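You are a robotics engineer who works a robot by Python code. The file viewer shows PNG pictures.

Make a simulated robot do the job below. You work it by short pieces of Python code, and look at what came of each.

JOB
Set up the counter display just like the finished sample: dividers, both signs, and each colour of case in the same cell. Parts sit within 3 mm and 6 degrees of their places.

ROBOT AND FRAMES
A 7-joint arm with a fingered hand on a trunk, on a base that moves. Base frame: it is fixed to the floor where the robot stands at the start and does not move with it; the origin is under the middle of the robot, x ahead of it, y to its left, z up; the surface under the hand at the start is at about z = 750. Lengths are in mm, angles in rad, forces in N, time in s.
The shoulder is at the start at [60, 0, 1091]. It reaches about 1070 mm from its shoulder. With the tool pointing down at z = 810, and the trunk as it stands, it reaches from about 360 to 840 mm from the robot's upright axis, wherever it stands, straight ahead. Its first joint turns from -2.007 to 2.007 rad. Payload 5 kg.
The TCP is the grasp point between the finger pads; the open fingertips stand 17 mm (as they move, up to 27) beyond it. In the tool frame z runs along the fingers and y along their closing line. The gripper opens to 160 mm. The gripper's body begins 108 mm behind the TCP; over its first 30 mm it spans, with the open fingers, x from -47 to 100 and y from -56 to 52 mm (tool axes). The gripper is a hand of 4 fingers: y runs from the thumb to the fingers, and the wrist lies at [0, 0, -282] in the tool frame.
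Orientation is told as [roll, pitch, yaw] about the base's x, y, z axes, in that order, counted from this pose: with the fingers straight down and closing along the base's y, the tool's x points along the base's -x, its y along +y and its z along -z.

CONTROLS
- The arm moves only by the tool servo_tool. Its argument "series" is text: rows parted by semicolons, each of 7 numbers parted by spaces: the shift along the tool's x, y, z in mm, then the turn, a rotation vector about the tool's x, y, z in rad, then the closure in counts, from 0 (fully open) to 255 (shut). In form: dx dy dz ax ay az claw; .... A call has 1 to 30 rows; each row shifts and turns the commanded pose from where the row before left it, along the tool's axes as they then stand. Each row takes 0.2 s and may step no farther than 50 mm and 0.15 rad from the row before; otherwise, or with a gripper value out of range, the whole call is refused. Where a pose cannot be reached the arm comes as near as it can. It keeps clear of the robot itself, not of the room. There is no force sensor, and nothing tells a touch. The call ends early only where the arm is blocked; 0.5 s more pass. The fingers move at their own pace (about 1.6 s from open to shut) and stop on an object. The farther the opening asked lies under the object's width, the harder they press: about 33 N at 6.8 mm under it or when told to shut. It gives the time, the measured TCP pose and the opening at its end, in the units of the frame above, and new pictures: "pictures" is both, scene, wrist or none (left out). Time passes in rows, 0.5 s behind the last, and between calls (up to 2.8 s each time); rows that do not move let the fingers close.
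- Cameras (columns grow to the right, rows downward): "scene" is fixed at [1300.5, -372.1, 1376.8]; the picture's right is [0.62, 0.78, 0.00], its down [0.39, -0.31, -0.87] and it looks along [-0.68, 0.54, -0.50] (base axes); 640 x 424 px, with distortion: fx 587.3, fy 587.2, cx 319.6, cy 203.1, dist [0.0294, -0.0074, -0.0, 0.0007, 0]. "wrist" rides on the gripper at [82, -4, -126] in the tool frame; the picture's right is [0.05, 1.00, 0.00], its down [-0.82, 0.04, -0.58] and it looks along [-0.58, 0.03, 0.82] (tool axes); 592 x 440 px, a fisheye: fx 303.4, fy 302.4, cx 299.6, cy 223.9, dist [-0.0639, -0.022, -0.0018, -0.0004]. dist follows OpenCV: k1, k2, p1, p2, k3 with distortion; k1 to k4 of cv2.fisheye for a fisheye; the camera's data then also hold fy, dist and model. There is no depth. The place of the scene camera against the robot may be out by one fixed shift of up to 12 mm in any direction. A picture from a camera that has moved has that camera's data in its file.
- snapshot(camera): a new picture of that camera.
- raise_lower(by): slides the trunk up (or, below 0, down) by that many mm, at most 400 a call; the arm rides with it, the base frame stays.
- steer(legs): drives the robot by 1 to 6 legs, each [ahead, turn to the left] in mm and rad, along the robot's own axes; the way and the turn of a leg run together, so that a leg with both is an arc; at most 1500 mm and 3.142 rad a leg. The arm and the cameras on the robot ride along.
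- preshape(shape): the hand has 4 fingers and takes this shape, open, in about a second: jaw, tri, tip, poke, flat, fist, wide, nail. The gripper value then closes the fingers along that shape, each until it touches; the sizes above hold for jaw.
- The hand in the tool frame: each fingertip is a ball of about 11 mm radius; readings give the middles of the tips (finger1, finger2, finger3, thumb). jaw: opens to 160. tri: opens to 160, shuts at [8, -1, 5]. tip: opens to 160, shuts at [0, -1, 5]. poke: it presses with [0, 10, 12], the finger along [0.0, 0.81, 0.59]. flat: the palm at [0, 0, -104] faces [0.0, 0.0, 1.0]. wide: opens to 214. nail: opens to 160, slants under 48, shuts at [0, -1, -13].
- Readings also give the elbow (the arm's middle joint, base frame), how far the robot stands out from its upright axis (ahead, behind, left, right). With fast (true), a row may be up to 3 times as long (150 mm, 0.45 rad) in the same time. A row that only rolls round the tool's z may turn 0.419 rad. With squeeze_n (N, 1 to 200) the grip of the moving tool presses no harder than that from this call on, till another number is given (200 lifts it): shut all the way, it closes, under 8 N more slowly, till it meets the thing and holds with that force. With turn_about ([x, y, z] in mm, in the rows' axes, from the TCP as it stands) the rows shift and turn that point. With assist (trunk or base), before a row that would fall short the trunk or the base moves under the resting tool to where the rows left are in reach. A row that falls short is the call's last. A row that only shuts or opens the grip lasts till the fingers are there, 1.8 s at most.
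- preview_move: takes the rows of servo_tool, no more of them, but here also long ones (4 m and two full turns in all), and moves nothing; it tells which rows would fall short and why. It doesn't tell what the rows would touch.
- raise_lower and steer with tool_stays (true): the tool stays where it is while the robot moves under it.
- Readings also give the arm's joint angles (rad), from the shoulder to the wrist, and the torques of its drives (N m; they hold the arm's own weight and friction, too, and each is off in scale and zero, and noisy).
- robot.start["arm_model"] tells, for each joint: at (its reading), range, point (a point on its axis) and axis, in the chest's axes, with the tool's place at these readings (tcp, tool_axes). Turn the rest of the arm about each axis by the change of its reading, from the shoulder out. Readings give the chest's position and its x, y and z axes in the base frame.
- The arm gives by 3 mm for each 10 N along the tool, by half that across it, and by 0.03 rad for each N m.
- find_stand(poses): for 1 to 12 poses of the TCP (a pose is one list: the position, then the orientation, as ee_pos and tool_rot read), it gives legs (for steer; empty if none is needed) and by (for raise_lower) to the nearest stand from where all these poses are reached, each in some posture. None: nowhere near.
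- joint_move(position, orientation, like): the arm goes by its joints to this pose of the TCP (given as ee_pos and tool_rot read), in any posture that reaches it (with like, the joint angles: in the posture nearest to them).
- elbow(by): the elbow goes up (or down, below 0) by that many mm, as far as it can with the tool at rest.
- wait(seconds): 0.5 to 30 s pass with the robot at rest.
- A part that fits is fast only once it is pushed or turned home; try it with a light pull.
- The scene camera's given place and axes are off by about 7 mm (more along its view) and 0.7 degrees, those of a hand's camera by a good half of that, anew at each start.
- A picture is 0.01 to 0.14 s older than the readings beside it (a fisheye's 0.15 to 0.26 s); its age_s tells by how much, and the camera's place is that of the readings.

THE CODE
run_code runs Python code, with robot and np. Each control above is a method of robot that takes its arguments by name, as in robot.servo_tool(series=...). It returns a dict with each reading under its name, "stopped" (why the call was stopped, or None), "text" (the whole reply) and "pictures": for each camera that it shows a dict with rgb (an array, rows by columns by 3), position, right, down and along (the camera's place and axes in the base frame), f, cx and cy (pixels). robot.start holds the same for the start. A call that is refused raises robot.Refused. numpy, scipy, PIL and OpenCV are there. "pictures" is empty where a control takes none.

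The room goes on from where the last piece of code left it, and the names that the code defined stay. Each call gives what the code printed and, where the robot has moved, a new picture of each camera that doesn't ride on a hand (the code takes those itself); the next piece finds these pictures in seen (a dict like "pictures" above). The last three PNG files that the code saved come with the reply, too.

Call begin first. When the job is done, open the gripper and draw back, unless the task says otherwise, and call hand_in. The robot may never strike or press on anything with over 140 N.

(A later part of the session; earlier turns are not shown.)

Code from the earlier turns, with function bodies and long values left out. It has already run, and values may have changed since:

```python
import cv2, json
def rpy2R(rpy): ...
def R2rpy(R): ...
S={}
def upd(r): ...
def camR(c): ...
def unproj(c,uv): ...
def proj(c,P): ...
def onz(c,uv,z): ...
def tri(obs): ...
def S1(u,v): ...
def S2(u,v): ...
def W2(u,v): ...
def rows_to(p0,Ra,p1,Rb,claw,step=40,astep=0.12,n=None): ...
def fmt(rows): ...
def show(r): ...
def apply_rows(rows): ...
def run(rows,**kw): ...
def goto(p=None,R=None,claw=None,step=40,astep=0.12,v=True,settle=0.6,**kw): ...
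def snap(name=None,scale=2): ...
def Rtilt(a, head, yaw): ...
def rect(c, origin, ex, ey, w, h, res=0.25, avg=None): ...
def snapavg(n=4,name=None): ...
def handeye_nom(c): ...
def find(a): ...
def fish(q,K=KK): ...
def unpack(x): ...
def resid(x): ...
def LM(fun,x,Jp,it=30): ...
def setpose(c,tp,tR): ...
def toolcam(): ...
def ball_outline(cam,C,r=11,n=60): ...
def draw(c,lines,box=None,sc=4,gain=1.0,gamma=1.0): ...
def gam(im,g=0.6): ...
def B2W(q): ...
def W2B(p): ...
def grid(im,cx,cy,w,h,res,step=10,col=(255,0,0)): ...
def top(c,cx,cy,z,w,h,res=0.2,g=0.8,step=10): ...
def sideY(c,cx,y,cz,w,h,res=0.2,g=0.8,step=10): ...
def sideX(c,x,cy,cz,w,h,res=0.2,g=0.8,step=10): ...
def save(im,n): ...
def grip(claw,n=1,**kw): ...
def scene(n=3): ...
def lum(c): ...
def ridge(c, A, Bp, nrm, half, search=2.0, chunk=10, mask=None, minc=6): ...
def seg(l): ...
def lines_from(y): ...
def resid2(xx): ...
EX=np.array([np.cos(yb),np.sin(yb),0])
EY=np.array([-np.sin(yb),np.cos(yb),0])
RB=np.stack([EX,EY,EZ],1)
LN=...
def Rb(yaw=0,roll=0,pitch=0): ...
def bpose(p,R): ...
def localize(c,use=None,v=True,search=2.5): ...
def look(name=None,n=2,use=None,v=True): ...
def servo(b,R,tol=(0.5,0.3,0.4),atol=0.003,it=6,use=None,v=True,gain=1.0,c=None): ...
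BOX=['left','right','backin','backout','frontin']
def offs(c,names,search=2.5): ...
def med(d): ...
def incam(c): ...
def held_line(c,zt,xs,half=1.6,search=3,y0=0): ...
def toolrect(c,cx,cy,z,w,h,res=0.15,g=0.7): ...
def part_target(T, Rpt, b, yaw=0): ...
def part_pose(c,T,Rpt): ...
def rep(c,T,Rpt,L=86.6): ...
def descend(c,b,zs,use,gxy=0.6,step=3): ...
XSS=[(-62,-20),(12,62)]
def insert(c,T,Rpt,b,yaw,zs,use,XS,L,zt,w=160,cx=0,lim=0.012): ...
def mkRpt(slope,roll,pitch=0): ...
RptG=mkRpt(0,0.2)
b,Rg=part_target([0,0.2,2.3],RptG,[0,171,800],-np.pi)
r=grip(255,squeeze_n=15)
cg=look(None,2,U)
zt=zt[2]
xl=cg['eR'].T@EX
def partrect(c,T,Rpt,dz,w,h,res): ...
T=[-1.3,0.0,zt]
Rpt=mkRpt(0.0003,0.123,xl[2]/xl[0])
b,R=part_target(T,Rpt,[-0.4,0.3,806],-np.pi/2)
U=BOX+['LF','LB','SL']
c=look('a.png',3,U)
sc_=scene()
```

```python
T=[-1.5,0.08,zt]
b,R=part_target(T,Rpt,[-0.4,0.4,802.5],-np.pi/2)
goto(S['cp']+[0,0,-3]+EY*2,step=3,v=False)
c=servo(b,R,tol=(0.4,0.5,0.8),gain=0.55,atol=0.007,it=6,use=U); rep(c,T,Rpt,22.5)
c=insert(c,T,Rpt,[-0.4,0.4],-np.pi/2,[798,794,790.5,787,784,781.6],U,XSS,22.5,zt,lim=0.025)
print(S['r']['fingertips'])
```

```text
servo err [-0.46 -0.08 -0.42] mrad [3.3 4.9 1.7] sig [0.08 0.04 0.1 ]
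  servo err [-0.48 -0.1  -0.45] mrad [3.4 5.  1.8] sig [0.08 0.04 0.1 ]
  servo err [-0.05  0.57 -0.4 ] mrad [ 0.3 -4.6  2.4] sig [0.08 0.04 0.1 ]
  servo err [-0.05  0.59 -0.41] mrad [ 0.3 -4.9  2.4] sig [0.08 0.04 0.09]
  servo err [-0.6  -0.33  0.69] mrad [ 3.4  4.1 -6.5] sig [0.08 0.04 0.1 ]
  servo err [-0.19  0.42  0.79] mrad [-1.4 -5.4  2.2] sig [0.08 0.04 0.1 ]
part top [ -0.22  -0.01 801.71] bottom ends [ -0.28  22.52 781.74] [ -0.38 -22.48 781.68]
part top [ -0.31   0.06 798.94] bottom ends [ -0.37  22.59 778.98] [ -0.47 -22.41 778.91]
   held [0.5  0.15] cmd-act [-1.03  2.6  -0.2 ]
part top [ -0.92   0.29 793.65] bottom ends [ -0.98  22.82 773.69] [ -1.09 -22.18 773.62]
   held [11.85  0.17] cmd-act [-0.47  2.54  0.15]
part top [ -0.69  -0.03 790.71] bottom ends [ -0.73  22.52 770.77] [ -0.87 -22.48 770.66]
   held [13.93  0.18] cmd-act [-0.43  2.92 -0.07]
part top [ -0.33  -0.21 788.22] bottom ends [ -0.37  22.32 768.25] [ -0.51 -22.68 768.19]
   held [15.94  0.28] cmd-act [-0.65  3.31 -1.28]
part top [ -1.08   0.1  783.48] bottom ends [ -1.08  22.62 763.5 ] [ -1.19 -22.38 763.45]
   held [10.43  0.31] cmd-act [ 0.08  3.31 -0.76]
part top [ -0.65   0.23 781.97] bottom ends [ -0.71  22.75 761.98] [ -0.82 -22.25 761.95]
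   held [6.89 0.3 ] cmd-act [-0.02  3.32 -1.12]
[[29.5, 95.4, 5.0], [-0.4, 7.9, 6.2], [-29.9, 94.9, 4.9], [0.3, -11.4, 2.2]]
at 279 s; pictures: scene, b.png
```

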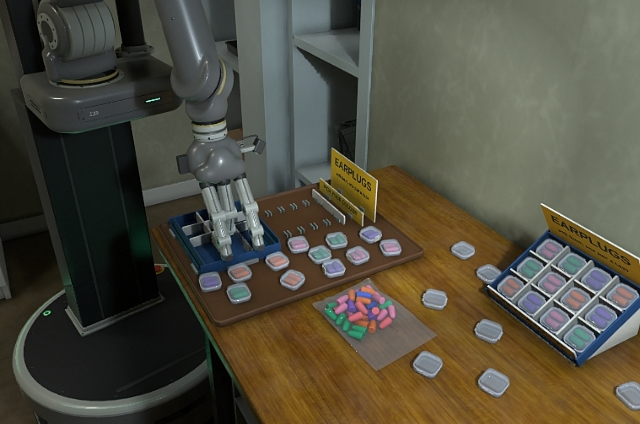

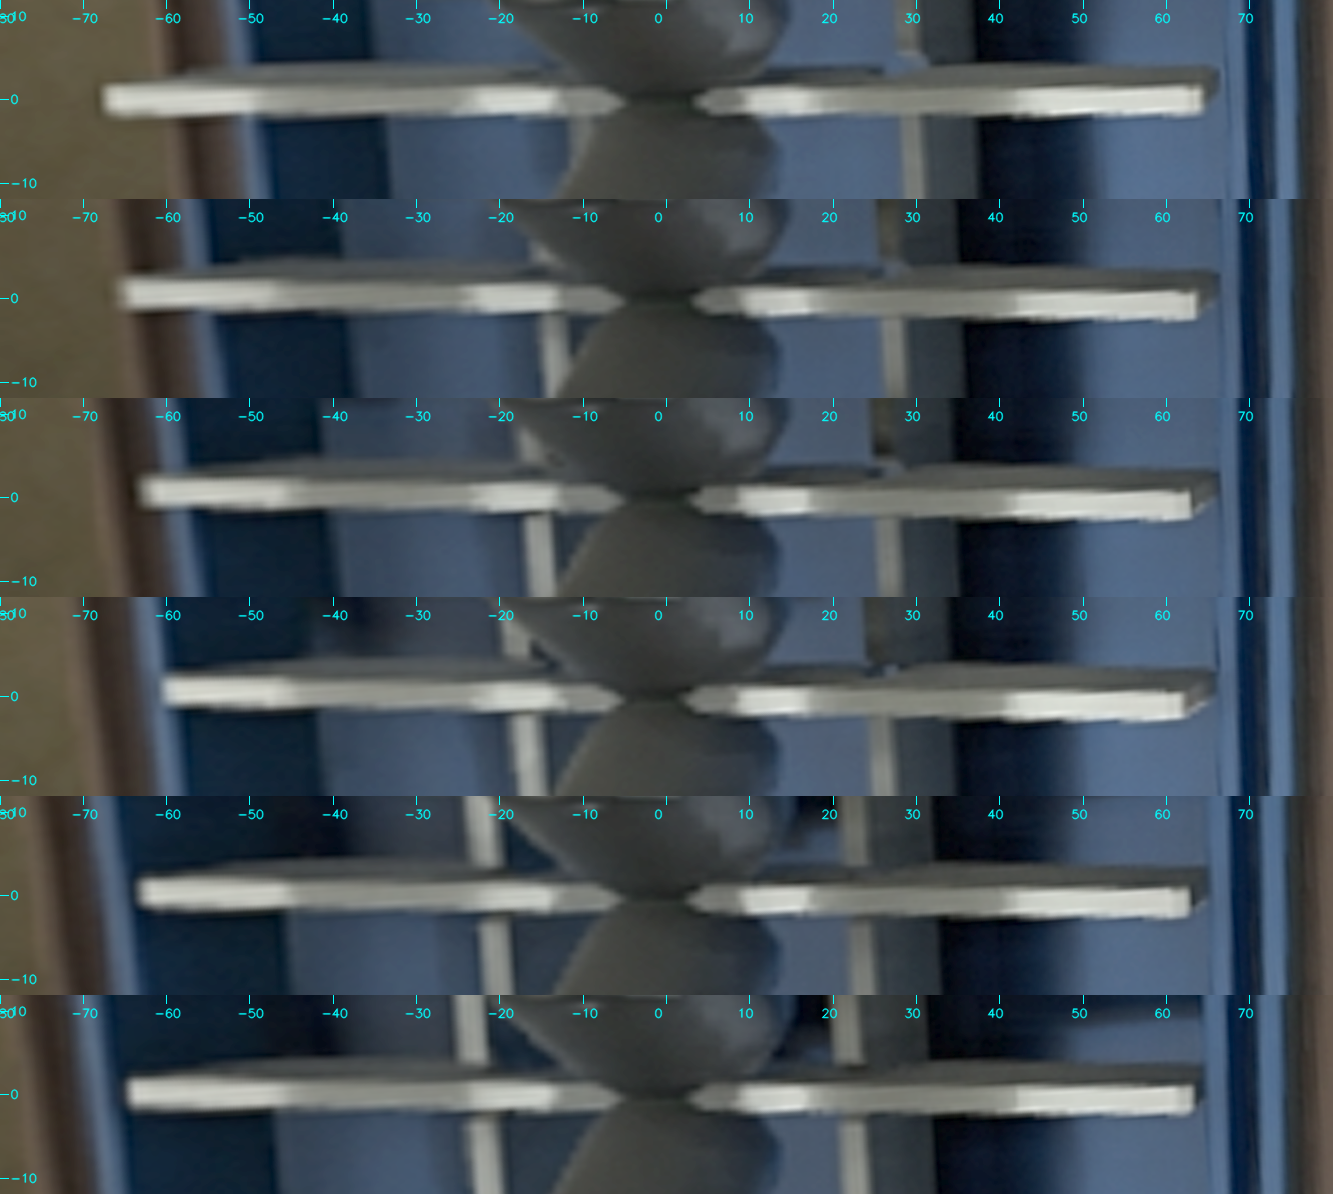

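```python
goto(S['cp']+[0,0,-0.8]+0.4*EX,step=2,v=False)
r=grip(236)
goto(S['cp']+[0,0,30],step=6,v=False,settle=0)
LN['SM']=('y',-0.4,780.5,-62,62,1.6)
grip(150)
goto(B2W([45,0,830]),Rb(-np.pi/2),v=False); c1=look('a.png',3,BOX); print(offs(c1,['LF','LB','SL','SM']))
goto(B2W([-45,0,830]),v=False); c2=look(None,3,BOX); print(offs(c2,['LF','LB','SL','SM']))
save(top(c1,0,0,780.5,200,160,0.16),'b.png')
```

```text
loc [ 44.42  -0.21 831.08] ang mrad [   -4.1    -1.5 -1571.8] sig [0.12 0.06 0.13] mad 0.09 {'left': 14, 'right': 9, 'backin': 19, 'backout': 21, 'frontin': 12} d [ 0.02 -0.05 -0.92]
{'LF': [(-80, -0.3), (-72, -0.1), (-64, 0.1), (-56, -0.3), (-23, 3.3), (0, -0.2), (8, -0.3), (16, -0.1), (24, -0.1), (32, -0.3), (40, 0.0), (48, -0.4), (56, -0.3), (64, -0.2), (72, -0.3), (80, -0.2)], 'LB': [(-79, 0.4), (-71, 0.4), (-63, 0.4), (-54, 0.4), (-46, 0.6), (-37, 0.4), (-29, 0.3), (-21, 0.3), (-12, 0.4), (-4, 0.2), (12, 0.3), (20, 0.4), (29, 0.4), (37, 0.4), (46, 0.4), (54, 0.2), (62, 0.2), (71, 0.2), (79, 0.2)], 'SL': [(-24, -0.3), (-16, -0.3), (-8, -0.3), (0, -0.3), (8, -0.1), (16, -0.1), (24, -0.1), (33, -0.1), (41, 0.0), (49, 0.1), (57, 0.0)], 'SM': [(-49, -0.2), (-41, -0.0), (-33, 3.3), (-16, 1.4), (-8, -0.3), (0, -0.3), (8, -0.3), (16, -0.2), (24, -0.3), (33, -0.4), (41, -0.4), (49, -0.3), (57, -0.3)]}
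loc [-44.08  -1.75 831.05] ang mrad [   -4.7    -0.2 -1573.1] sig [0.13 0.06 0.14] mad 0.09 {'left': 6, 'right': 13, 'backin': 21, 'backout': 21, 'frontin': 11} d [ 0.47 -0.53 -0.05]
{'LF': [(-80, 0.2), (-64, 0.0), (-56, -0.3), (-48, -0.3), (-40, -0.1), (-32, -0.2), (-23, -0.1), (-15, 0.1), (-8, -0.4), (24, 0.5), (32, -0.1), (40, -0.5), (48, -0.0), (56, -0.2), (64, -0.4), (72, -0.2), (80, -0.3)], 'LB': [(-71, 0.4), (-63, 0.3), (-54, 0.3), (-37, 0.4), (-29, 0.4), (-21, 0.3), (-12, 0.3), (-4, 0.2), (4, 0.3), (12, 0.3), (20, 0.2), (29, 0.2), (37, 0.2), (46, 0.3), (54, 0.1), (62, 0.1), (71, 0.1), (79, 0.1)], 'SL': [(-57, -0.3), (-49, -0.5), (-41, -0.4), (-33, -0.2), (-24, -0.3), (-16, -0.0), (-8, -0.2), (8, -0.0), (16, 0.0), (24, -0.0), (33, 0.0), (41, 0.2), (49, 0.1), (57, 0.3)], 'SM': [(-57, -0.2), (-49, -0.0), (-41, -0.1), (-33, -0.1), (-24, -0.2), (-16, -0.1), (-8, -0.1), (0, -0.2), (8, -0.2), (16, -0.2), (24, -0.2), (33, -0.3), (41, -0.2), (49, -0.2), (57, -0.2)]}
at 287 s; pictures: scene, a.png, b.png
```

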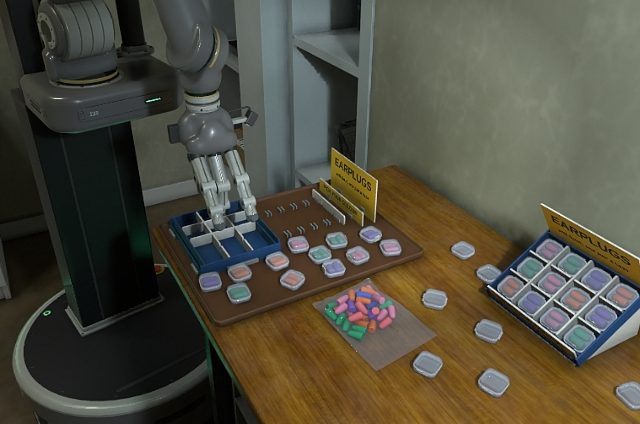

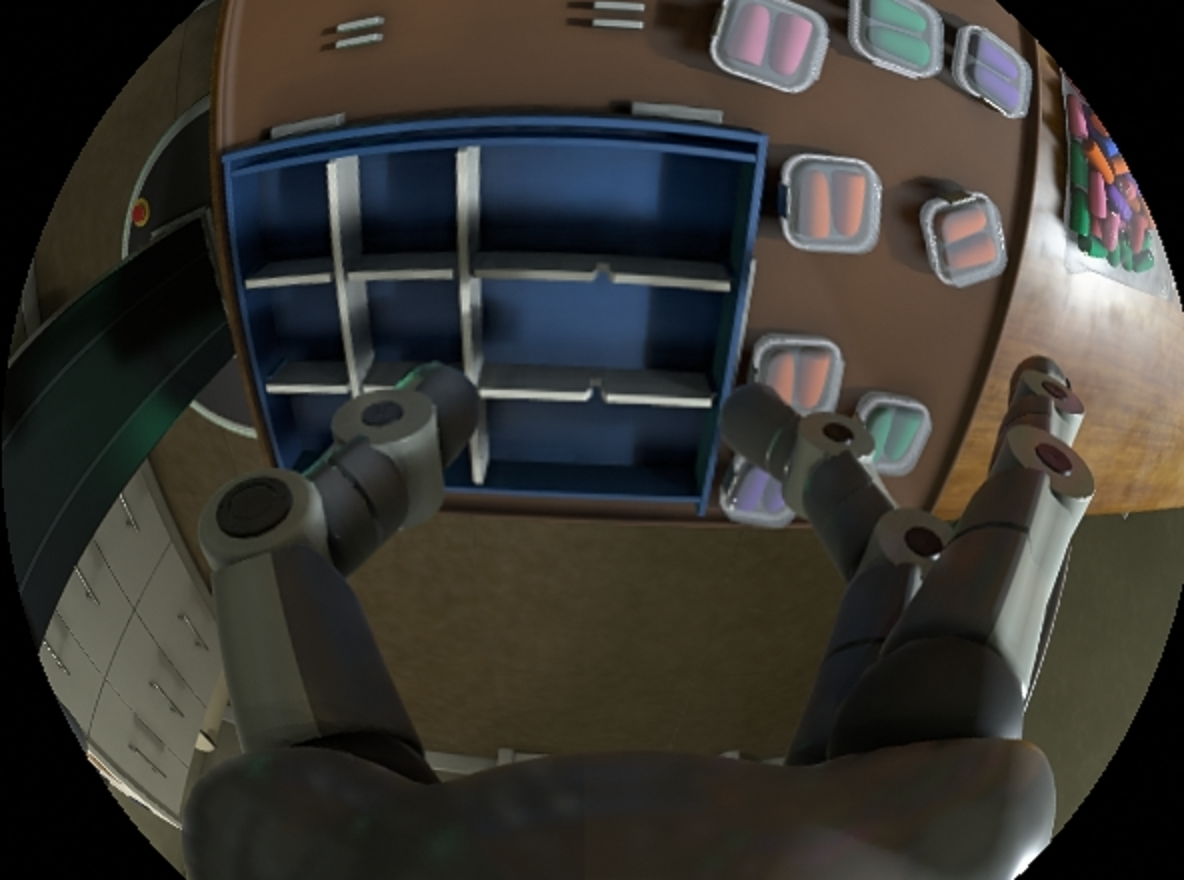

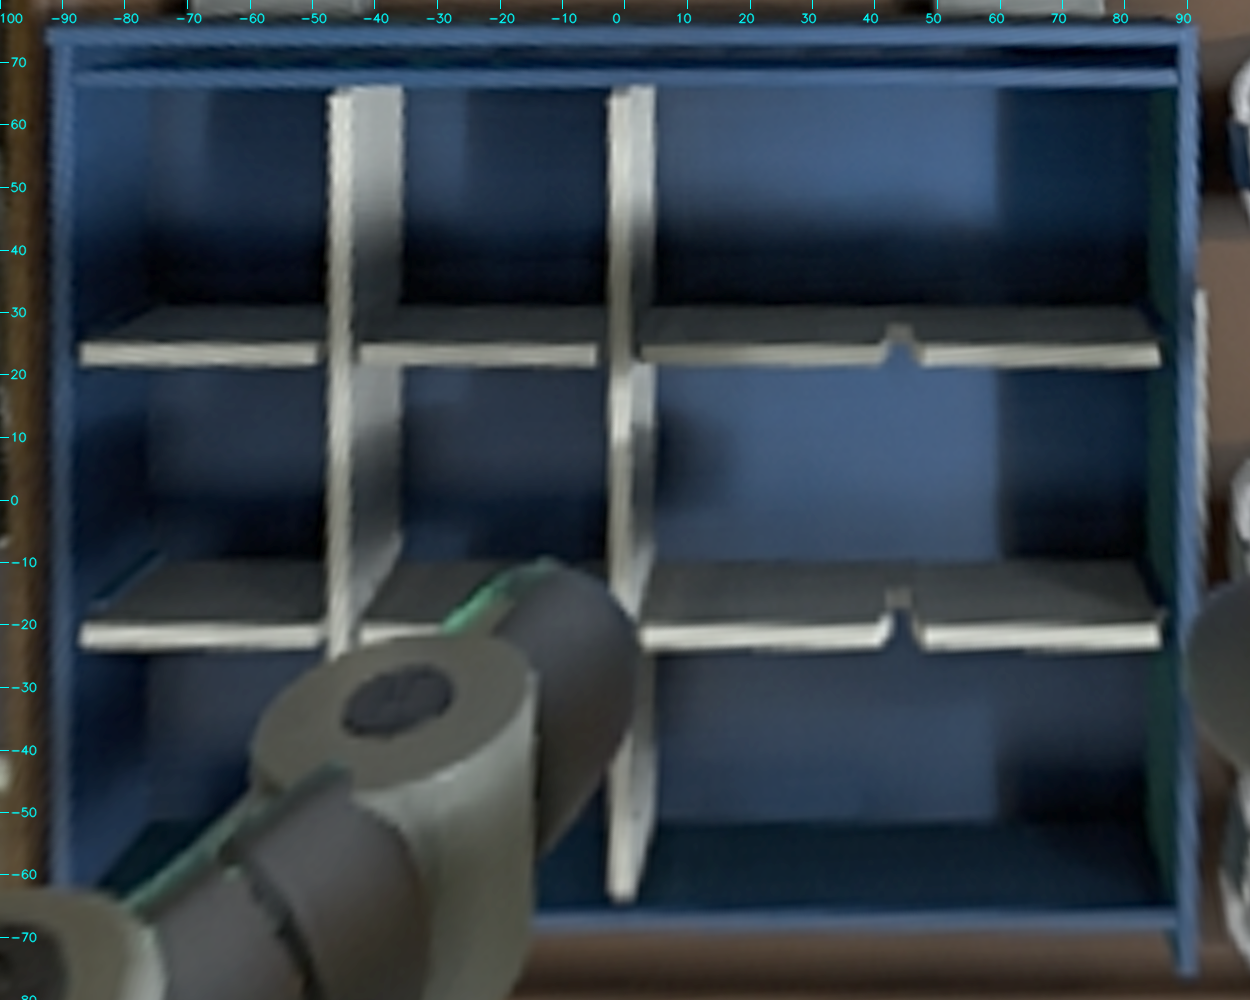

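```python
LN['SM']=('y',-0.6,780.5,-62,62,1.6); LN['LF']=('x',-21.9,780.5,-84,84,1.6); LN['LB']=('x',23.1,780.5,-84,84,1.6); del LN['S2']
goto(B2W([0,60,880]),Rb(0,0.085),v=False,settle=0)
upd(robot.preshape(shape='jaw')); S['claw']=0
r=grip(245); print(r['opening'],r['fingertips'])
Rg=Rb(0,0.33)
goto(B2W([0,180,850]),Rg,step=25,v=False,settle=0)
goto(B2W([0,222,820]),Rg,step=12,v=False,settle=0)
goto(B2W([0,226,802]),Rg,step=8)
U=BOX+['bs','SL','SM']
c=look('a.png',3,U); print(offs(c,['S3','ss'],4))
save(top(c,0,230,777.5,200,40,0.15),'b.png')
```

```text
6.4 [[30.1, 13.9, 5.8], [0.0, 14.0, 6.2], [-30.1, 14.2, 6.5], [0.0, -15.8, 3.4]]
at [500.9 292.3 802.1] [0.324, -0.007, -0.161] err [-0.67 -0.93  0.1 ] aerr [-0.007, -0.006, -0.002] open 6.4 q7 -0.988
loc [  0.72 224.32 802.62] ang mrad [323.9  -7.5  -2.1] sig [0.25 0.12 0.09] mad 0.13 {'right': 6, 'backin': 6, 'backout': 16, 'bs': 5, 'SM': 4} d [ 1.23 -0.65  0.52]
{'S3': [(-57, -0.8), (-49, -0.8), (-41, -0.8), (-33, -0.8), (-24, -0.8), (-16, -0.8), (-8, -0.8), (0, -0.8), (8, -0.9), (24, -1.0), (33, -0.8), (41, -0.5), (49, -0.9), (57, -0.9)], 'ss': [(-78, -0.6), (-70, -0.5), (-62, -0.5), (-53, -0.6), (-45, -0.7), (-37, -0.5), (37, -0.5), (78, -0.4)]}
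at 299 s; pictures: scene, a.png, b.png
```

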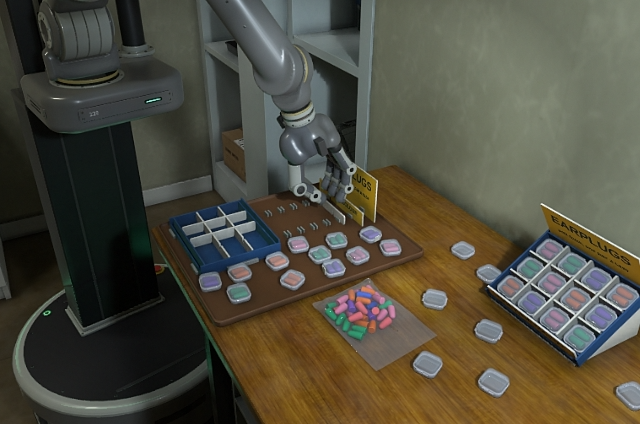

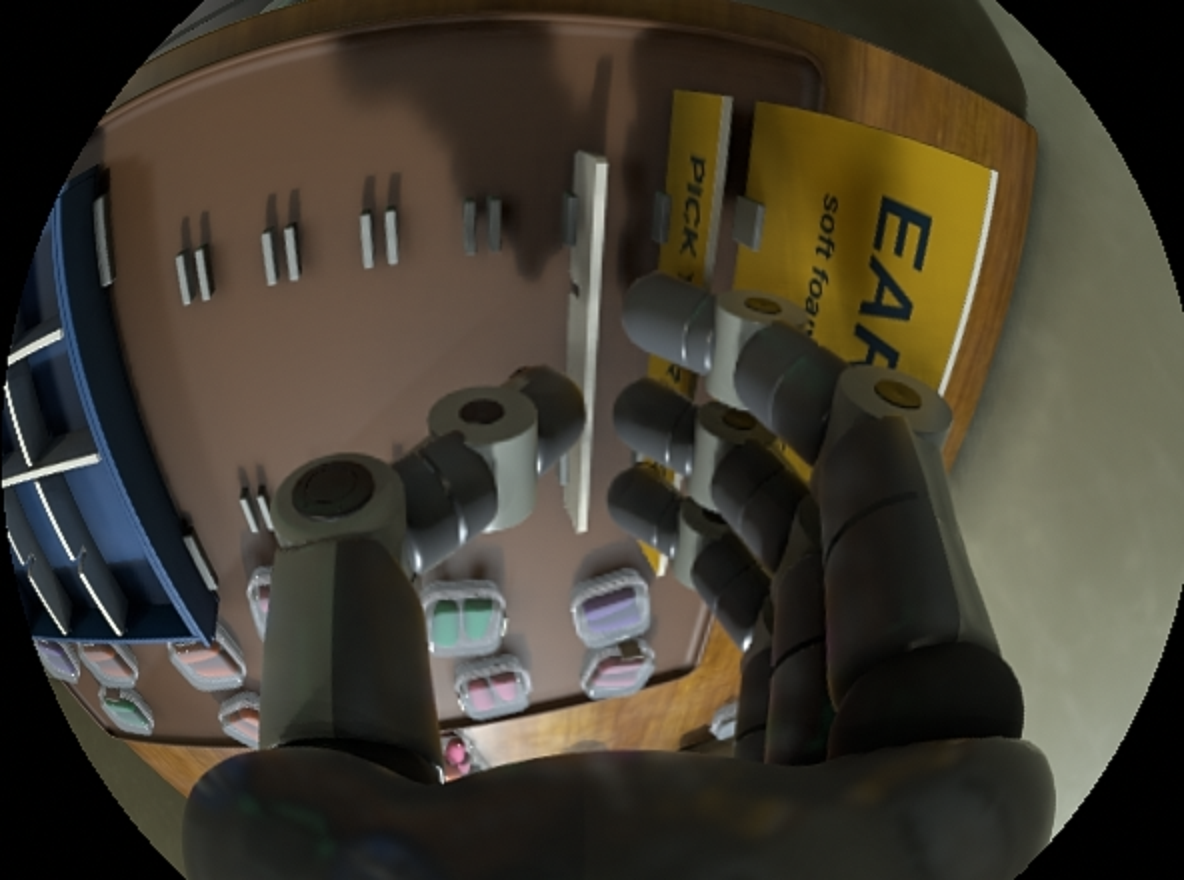

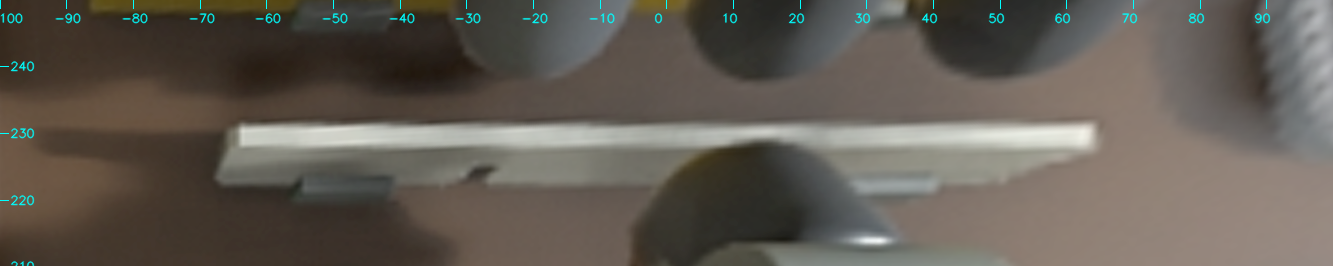

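```python
U=BOX+['bs','SL','SM','ss']
c=localize(c,U)
for y_,z in ((227.6,793),(227.8,787),(227.6,783),(226.5,780.8),(226.2,779.2)):
    e=B2W([0,y_,z])-c['ep']; e=e-0.5*EX*(e@EX)
    goto(S['cp']+e,step=2.5,v=False)
    c=look(None,2,U if z>785 else BOX+['bs','SL','SM'],v=False); print(W2B(c['ep']),c['sig'],'cmd-act',RB.T@(S['cp']-c['ep']),med(offs(c,['S3','ss'],4.5)),S['r']['opening'])
save(draw(c,[],(200,50,420,330),4,gamma=0.6),'a.png')
```

```text
loc [  0.54 224.57 802.84] ang mrad [323.6  -7.5  -2.3] sig [0.25 0.1  0.12] mad 0.23 {'right': 6, 'backin': 6, 'backout': 16, 'bs': 5, 'SM': 4, 'ss': 8} d [ 1.06 -0.4   0.74]
[ -0.88 227.27 791.62] [0.27 0.12 0.13] cmd-act [0.61 1.76 0.54] {'S3': -0.5, 'ss': -0.2} 6.4
[ -0.13 228.57 786.86] [0.31 0.14 0.16] cmd-act [0.3  0.99 0.68] {'S3': -0.3, 'ss': -0.1} 6.4
[  0.16 226.21 782.91] [0.29 0.2  0.11] cmd-act [0.07 2.38 0.77] {'S3': -1.0, 'ss': 0.0} 6.4
[  0.1  225.88 781.98] [0.29 0.19 0.11] cmd-act [ 0.05  3.   -0.41] {'S3': -1.1, 'ss': 0.4} 6.3
[  0.77 225.99 780.87] [0.28 0.17 0.1 ] cmd-act [-0.67  3.2  -2.08] {'S3': -1.2, 'ss': 1.2} 6.2
at 307 s; pictures: scene, a.png
```

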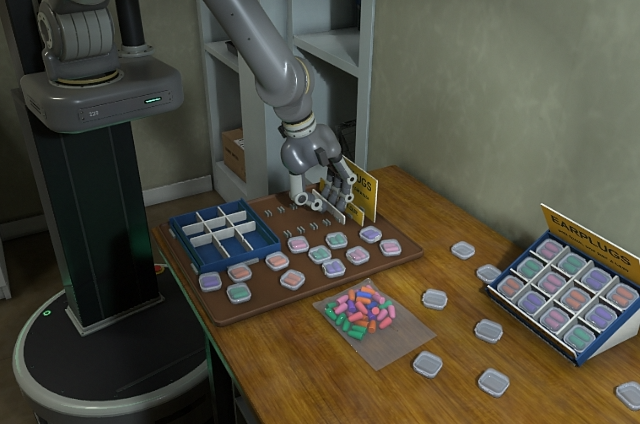

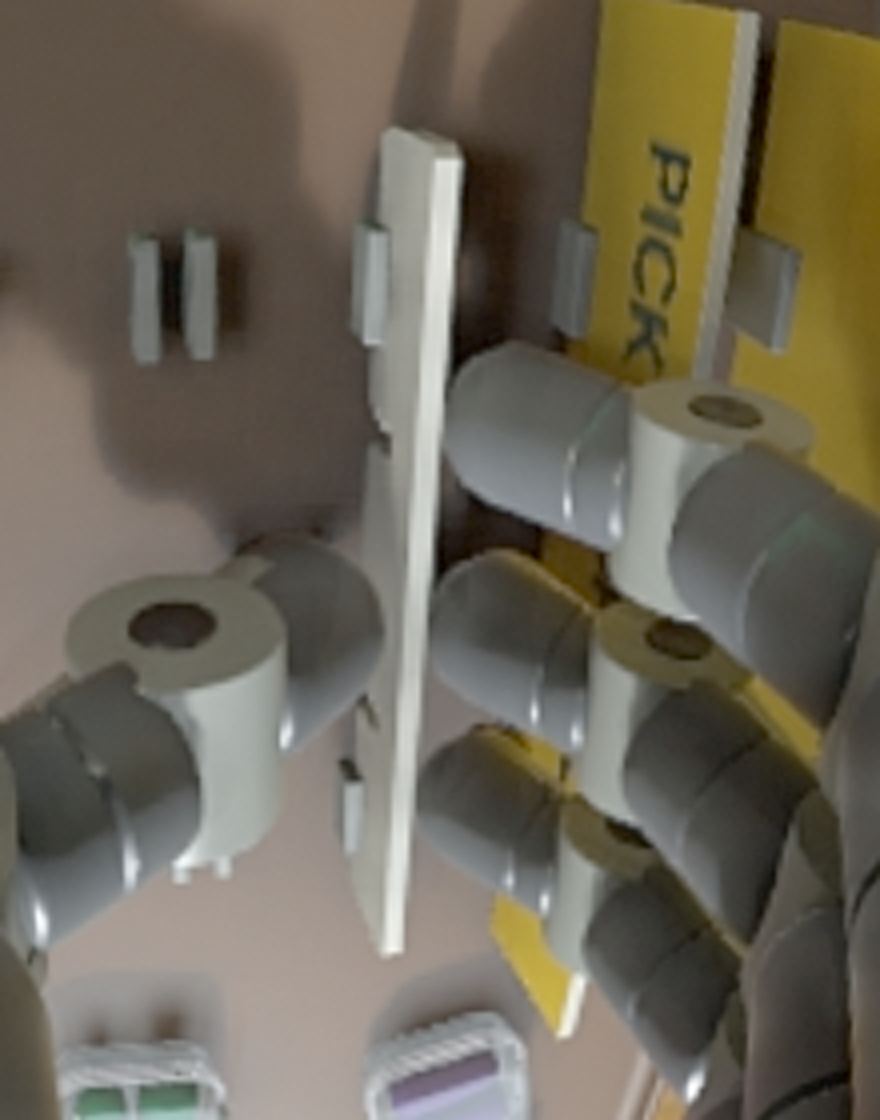

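```python
U=BOX+['bs','SL','SM']
goto(S['cp']-1.5*EY+[0,0,0.6],step=2.5,v=False)
c=look(None,2,U,v=False); print(W2B(c['ep']),'cmd-act',RB.T@(S['cp']-c['ep']),med(offs(c,['S3','ss'],4.5)),S['r']['opening'])
r=grip(255,squeeze_n=12); print(r['opening'],r['fingertips'])
cg=look(None,2,U); m=med(offs(cg,['S3','ss'],4.5)); print(m); zt=(cg['eR'].T@(B2W([0,230.38+m['S3'],777.45])-cg['ep'])); print('top in tool',zt); zt=zt[2]
goto(S['cp']+[0,0,8]-0.5*EY,step=2,v=False,settle=0); goto(S['cp']+[0,0,20]-6*EY,step=7,v=False)
c=look(None,3,U); print(S['r']['fingertips'],med(offs(c,['ss'],4.5)))
XSJ=[(-62,-48),(40,62)]
for cc in (cg,c): print(held_line(cc,zt,XSJ)[0]*[1000,1])
save(np.vstack([toolrect(cg,0,0,zt,160,30,0.12),toolrect(c,0,0,zt,160,30,0.12),toolrect(c,0,0,zt+19.5,160,30,0.12)]),'b.png')
```

```text
[  0.22 226.14 781.04] cmd-act [-0.12  1.56 -1.66] {'S3': -1.0, 'ss': 1.1} 6.8
0.0 [[30.0, 10.5, 6.0], [-0.2, 10.0, 6.3], [-29.8, 10.1, 7.0], [-0.6, -11.0, 4.9]]
loc [  0.72 225.51 779.98] ang mrad [323.   -8.   -3.6] sig [0.29 0.22 0.12] mad 0.06 {'right': 5, 'backout': 2, 'bs': 3, 'SM': 2} d [-0.   -0.57 -0.02]
{'S3': -3.2, 'ss': -0.75}
top in tool [0.74 0.78 2.93]
loc [  0.61 219.14 805.43] ang mrad [323.   -5.1  -1.3] sig [0.23 0.11 0.1 ] mad 0.1 {'right': 9, 'backin': 12, 'backout': 19, 'bs': 4, 'SM': 5} d [ 0.12 -0.22  0.23]
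[[30.0, 10.5, 6.0], [-0.8, 10.2, 7.0], [-29.8, 10.1, 7.0], [-0.6, -11.0, 4.9]] {'ss': -0.7}
[1.61 0.89]
[8.19 0.53]
at 312 s; pictures: scene, b.png
```

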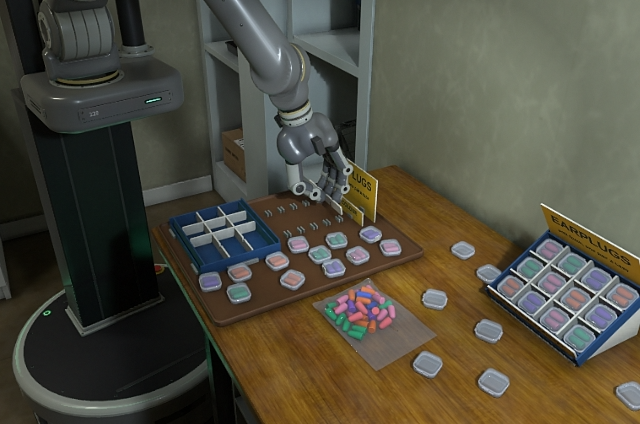

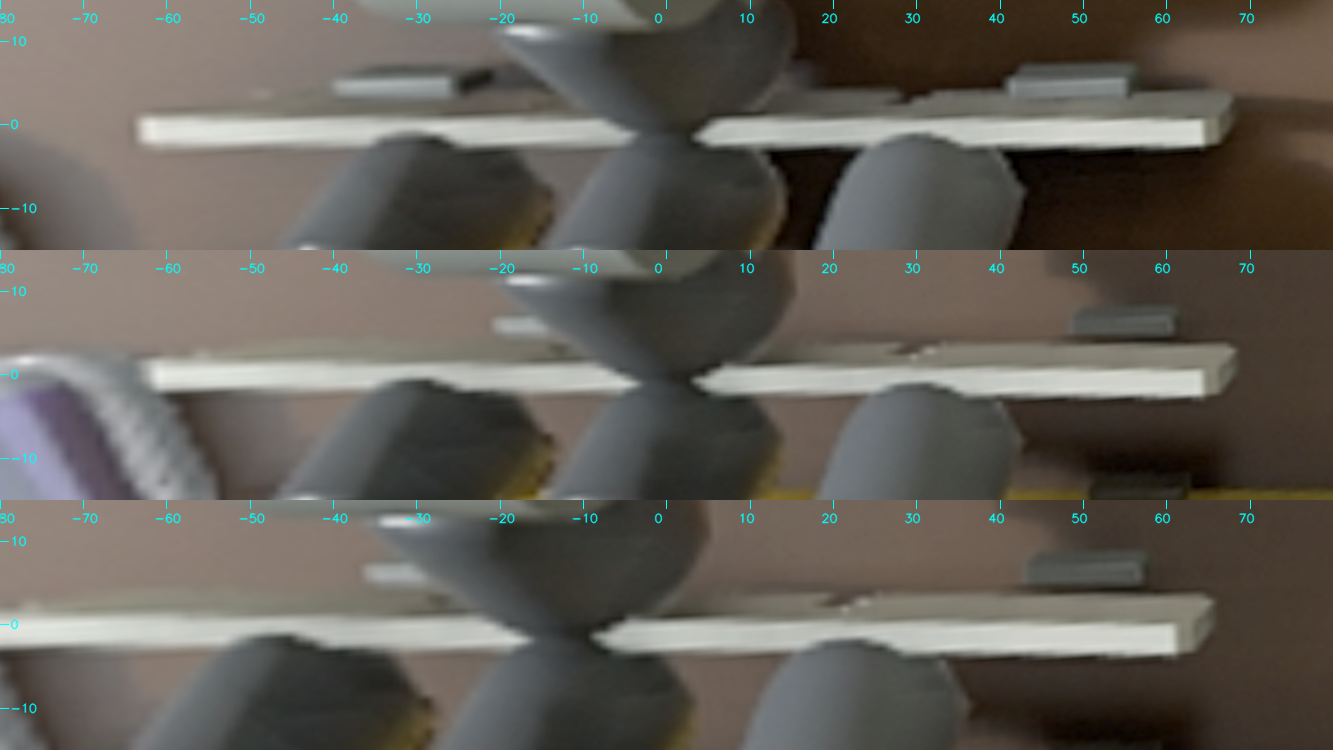

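```python
T=[0.55,0.53,zt+0.3]; Rpt=mkRpt(0.0082,0.16,-0.02)
goto(B2W([0,195,835]),step=15,v=False,settle=0)
goto(B2W([0,120,855]),Rb(0,0.16),step=20,v=False,settle=0)
b,R=part_target(T,Rpt,[44.4,0.5,850],-np.pi/2); goto(B2W(b),R,step=20,astep=0.1,v=False,settle=0)
b,R=part_target(T,Rpt,[44.4,0.5,806],-np.pi/2); goto(B2W(b),R,step=10)
U=BOX+['LF','LB','SL','SM']
c=look('a.png',3,U); print(S['r']['fingertips']); print(held_line(c,zt,XSJ)[0]*[1000,1]); rep(c,T,Rpt,22.5)
save(np.vstack([partrect(c,T,Rpt,0,160,20,0.12),partrect(c,T,Rpt,20,160,20,0.12)]),'b.png')
```

```text
at [508.1  63.3 809.6] [0.158, -0.025, -1.723] err [-0.6   0.07  0.49] aerr [-0.004, 0.002, 0.001] open 0.0 q7 0.36
loc [ 43.32  -1.74 809.16] ang mrad [  -23.8  -158.6 -1561.1] sig [0.07 0.05 0.12] mad 0.09 {'left': 12, 'right': 4, 'backin': 20, 'backout': 21, 'frontin': 5, 'LF': 10, 'LB': 12, 'SL': 12, 'SM': 9} d [ 0.56 -1.72 -0.44]
[[30.7, 11.1, 5.0], [0.0, 10.1, 5.9], [-30.3, 9.6, 5.9], [-0.6, -11.0, 4.9]]
[9.69 0.59]
part top [ 44.35  -1.26 806.05] bottom ends [ 44.3   21.16 785.96] [ 44.34 -23.84 786.14]
at 320 s; pictures: scene, a.png, b.png
```

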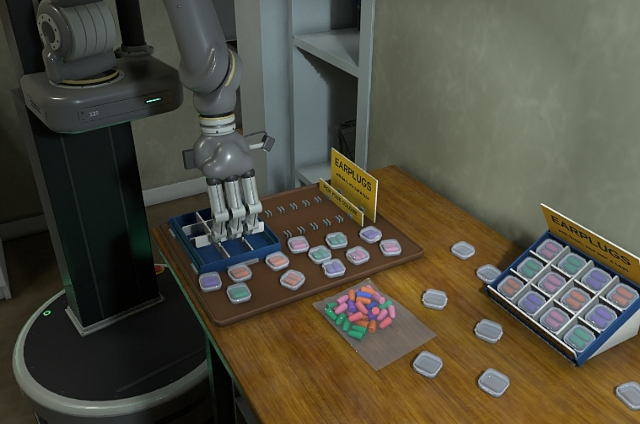

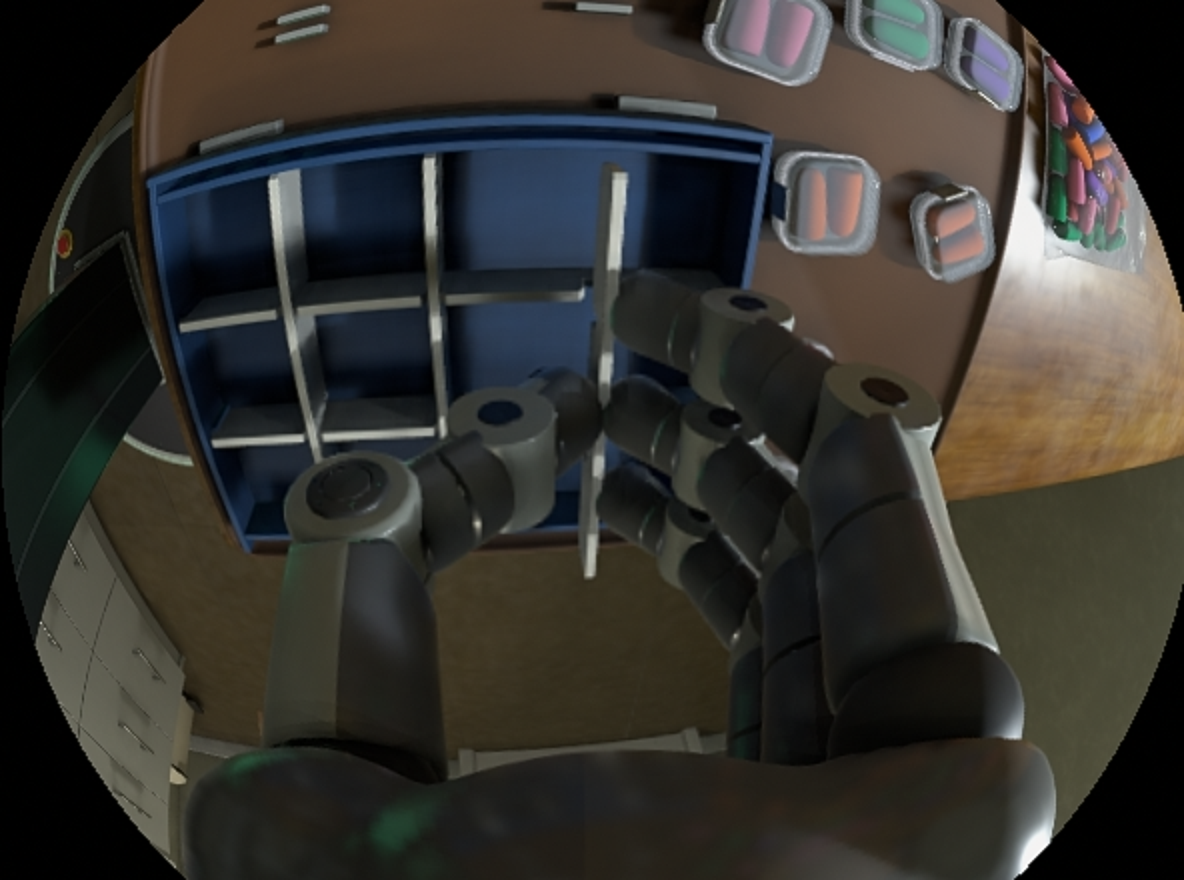

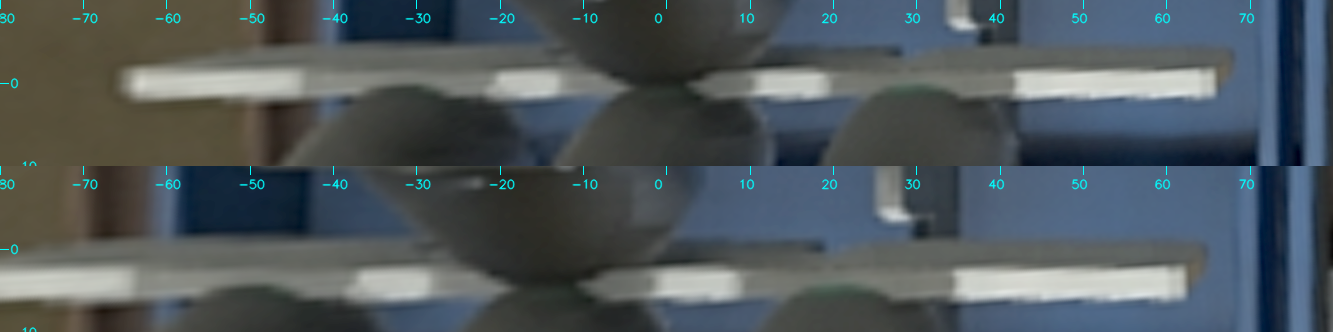

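```python
T=[0.55,0.59,zt+0.3]; Rpt=mkRpt(0.0097,0.148,-0.02)
b,R=part_target(T,Rpt,[44.4,0.6,802.5],-np.pi/2)
goto(S['cp']+[0,0,-3]+EY*1.5,R,step=3,v=False)
c=servo(b,R,tol=(0.4,0.5,0.8),gain=0.55,atol=0.007,it=6,use=U); rep(c,T,Rpt,22.5)
c=insert(c,T,Rpt,[44.4,0.6],-np.pi/2,[798,794,791.5,790.3],U,XSJ,22.5,zt,lim=0.025)
print(S['r']['fingertips'])
```

```text
servo err [ 0.15  0.47 -1.06] mrad [-0.9  4.8  0.7] sig [0.07 0.05 0.13]
  servo err [ 0.12  0.47 -0.09] mrad [ 7.8  1.2 -0.1] sig [0.07 0.05 0.13]
  servo err [-0.58  0.37  0.41] mrad [ 1.5 -1.5  0.7] sig [0.07 0.05 0.12]
  servo err [ 0.21 -0.27  0.51] mrad [ 1.4 -1.4  0.6] sig [0.07 0.05 0.12]
part top [ 44.18   0.87 801.98] bottom ends [ 44.17  23.34 781.95] [ 44.14 -21.66 782.02]
part top [ 43.79   0.12 799.09] bottom ends [ 43.78  22.59 779.05] [ 43.75 -22.41 779.12]
   held [13.23  0.54] cmd-act [ 0.57  2.46 -0.48]
part top [ 45.26   0.53 794.37] bottom ends [ 45.25  23.08 774.43] [ 45.23 -21.92 774.32]
   held [-9.18  0.58] cmd-act [-0.6   2.3  -0.85]
part top [ 45.3    0.48 794.  ] bottom ends [ 45.4   23.09 774.12] [ 45.39 -21.91 773.88]
   held [-10.07   0.55] cmd-act [-1.06  2.4  -3.35]
halt
[[29.1, 9.9, 4.3], [-0.3, 9.4, 5.7], [-30.3, 9.7, 7.1], [-0.6, -11.0, 4.9]]
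at 329 s; pictures: scene, b.png
```

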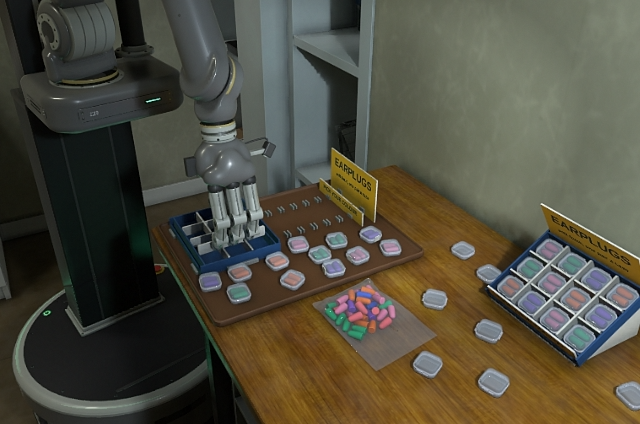

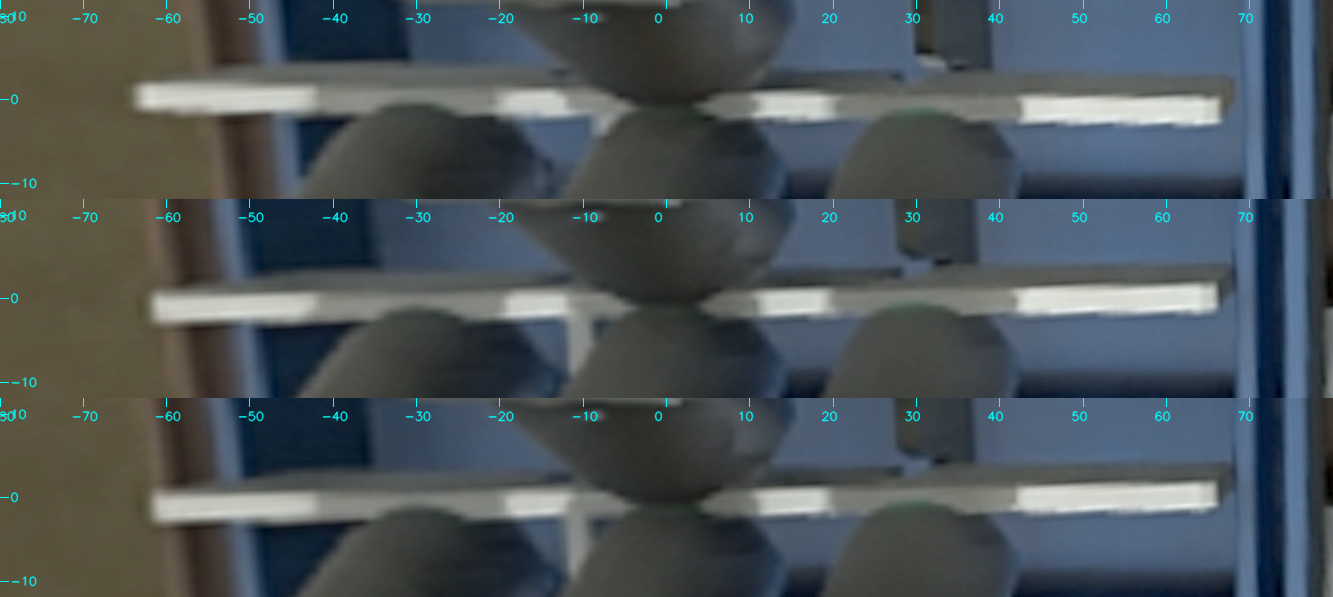

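```python
goto(S['cp']+[0,0,5.5],step=3,v=False)
c=look(None,2,U,v=False); pf=held_line(c,zt,XSJ)[0]; print(pf*[1000,1]); Rpt=mkRpt(pf[0],0.148,-0.035); T=[0.55,pf[1],zt+0.3]; rep(c,T,Rpt,22.5)
goto(S['cp']-0.7*EX,step=3,v=False)
c=look(None,2,U,v=False); rep(c,T,Rpt,22.5)
c=insert(c,T,Rpt,[44.3,0.6],-np.pi/2,[794.5,792.5],U,XSJ,22.5,zt,lim=0.025)
print(S['r']['fingertips'])
sc_=scene(); save(cv2.resize(sc_['rgb'][190:280,170:290],None,fx=9,fy=9,interpolation=cv2.INTER_CUBIC),'c.png')
```

```text
[13.36  0.63]
part top [ 44.66   0.66 795.16] bottom ends [ 44.68  23.42 775.46] [ 44.57 -21.58 774.87]
part top [ 44.71   0.61 795.13] bottom ends [ 44.74  23.37 775.43] [ 44.62 -21.63 774.83]
part top [ 43.99   0.87 795.15] bottom ends [ 44.03  23.63 775.45] [ 43.89 -21.36 774.86]
   held [19.22  0.59] cmd-act [-0.63  1.97  0.37]
part top [ 44.84   0.79 794.24] bottom ends [ 44.89  23.67 774.68] [ 44.8  -21.32 773.81]
   held [8.87 0.5 ] cmd-act [-1.32  1.94 -1.37]
[[30.1, 9.5, 5.8], [-0.3, 9.4, 5.7], [-29.4, 10.1, 6.0], [-0.6, -11.0, 4.9]]
at 334 s; pictures: scene, b.png, c.png
```

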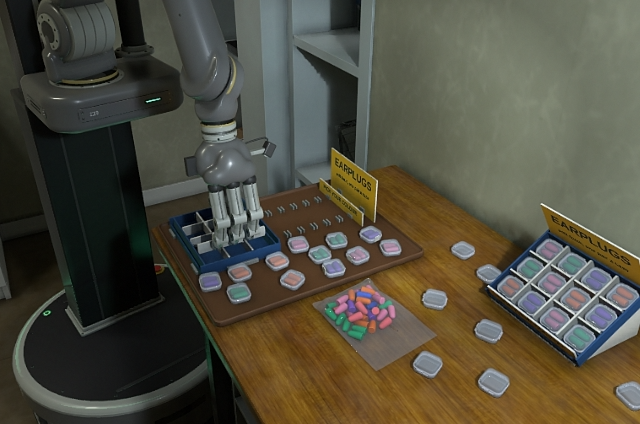

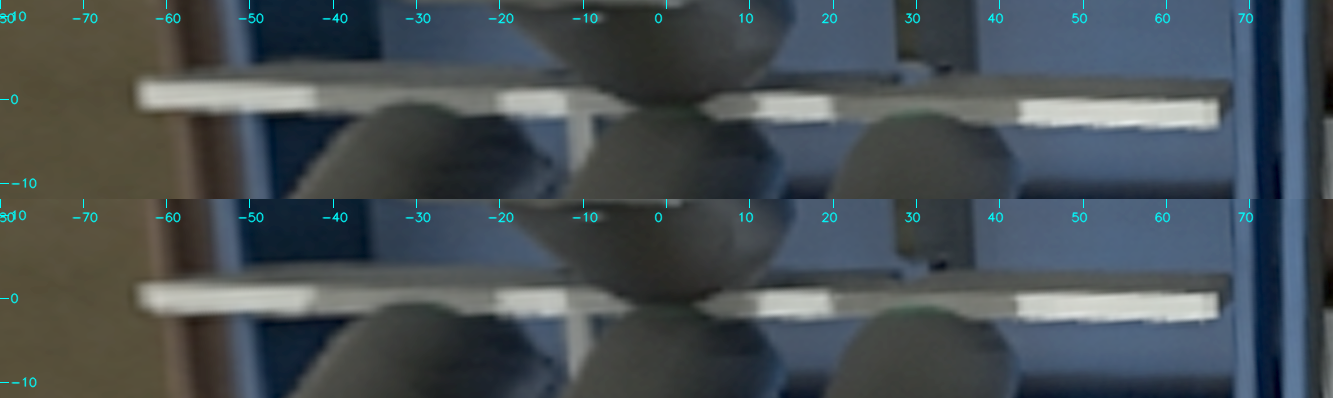

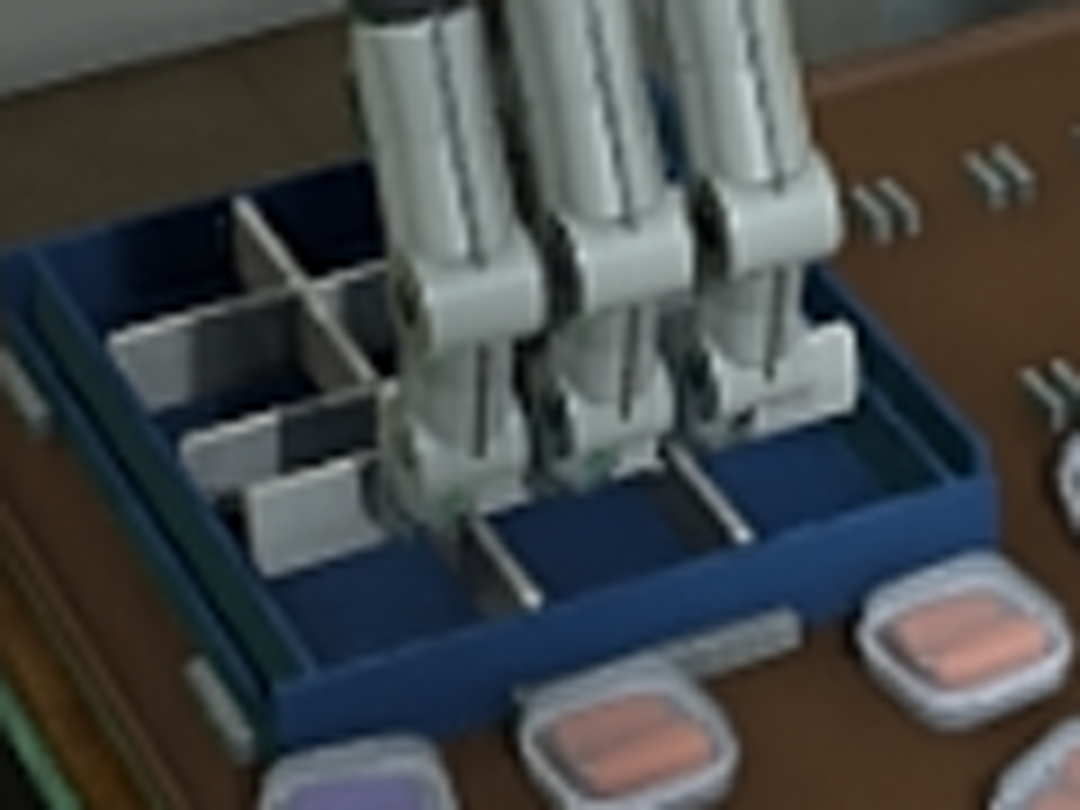

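```python
goto(S['cp']+[0,0,1.7],step=3,v=False)
c=look(None,2,U,v=False); rep(c,T,Rpt,22.5)
r=grip(244); print(r['opening'])
c=look(None,2,U,v=False)
i1=toolrect(c,0,0,zt,160,30,0.12)
goto(S['cp']+[0,0,25],step=6,v=False,settle=0)
grip(150)
LN['SR']=('y',44.4,780.5,-62,62,1.6)
goto(B2W([0,0,830]),Rb(-np.pi/2),v=False); c1=look('a.png',3,BOX); print(offs(c1,['SL','SM','SR'],4))
save(np.vstack([i1,top(c1,0,0,780.5,200,150,0.15)]),'b.png')
sc_=scene(); save(cv2.resize(sc_['rgb'][190:280,170:290],None,fx=9,fy=9,interpolation=cv2.INTER_CUBIC),'c.png')
```

```text
part top [ 44.53   0.57 794.39] bottom ends [ 44.57  23.42 774.79] [ 44.51 -21.57 774.  ]
5.6
loc [ -0.39  -2.23 829.47] ang mrad [   -4.1    -5.2 -1569.9] sig [0.12 0.06 0.13] mad 0.1 {'left': 10, 'right': 5, 'backin': 20, 'backout': 21, 'frontin': 12} d [ 0.25 -0.64  0.27]
{'SL': [(-57, -0.3), (-49, -0.1), (-33, 3.2), (-8, -0.2), (0, -0.2), (8, -0.0), (24, -0.2), (33, -0.0), (41, 0.1), (49, 0.1), (57, 0.1)], 'SM': [(-57, 0.1), (-49, -0.1), (-41, 0.2), (-33, -0.0), (-24, 0.0), (-16, 0.1), (-8, -0.1), (0, 0.0), (8, -0.1), (16, -0.1), (24, -0.0), (33, -0.1), (41, -0.0), (49, -0.2), (57, -0.2)], 'SR': [(-57, -0.7), (-49, -0.5), (-41, -0.6), (-33, -0.5), (-16, -0.4), (-8, -0.5), (0, -0.4), (24, -0.3), (33, -0.3), (41, -0.3), (49, -0.3), (57, -0.3)]}
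at 341 s; pictures: scene, a.png, b.png, c.png
```

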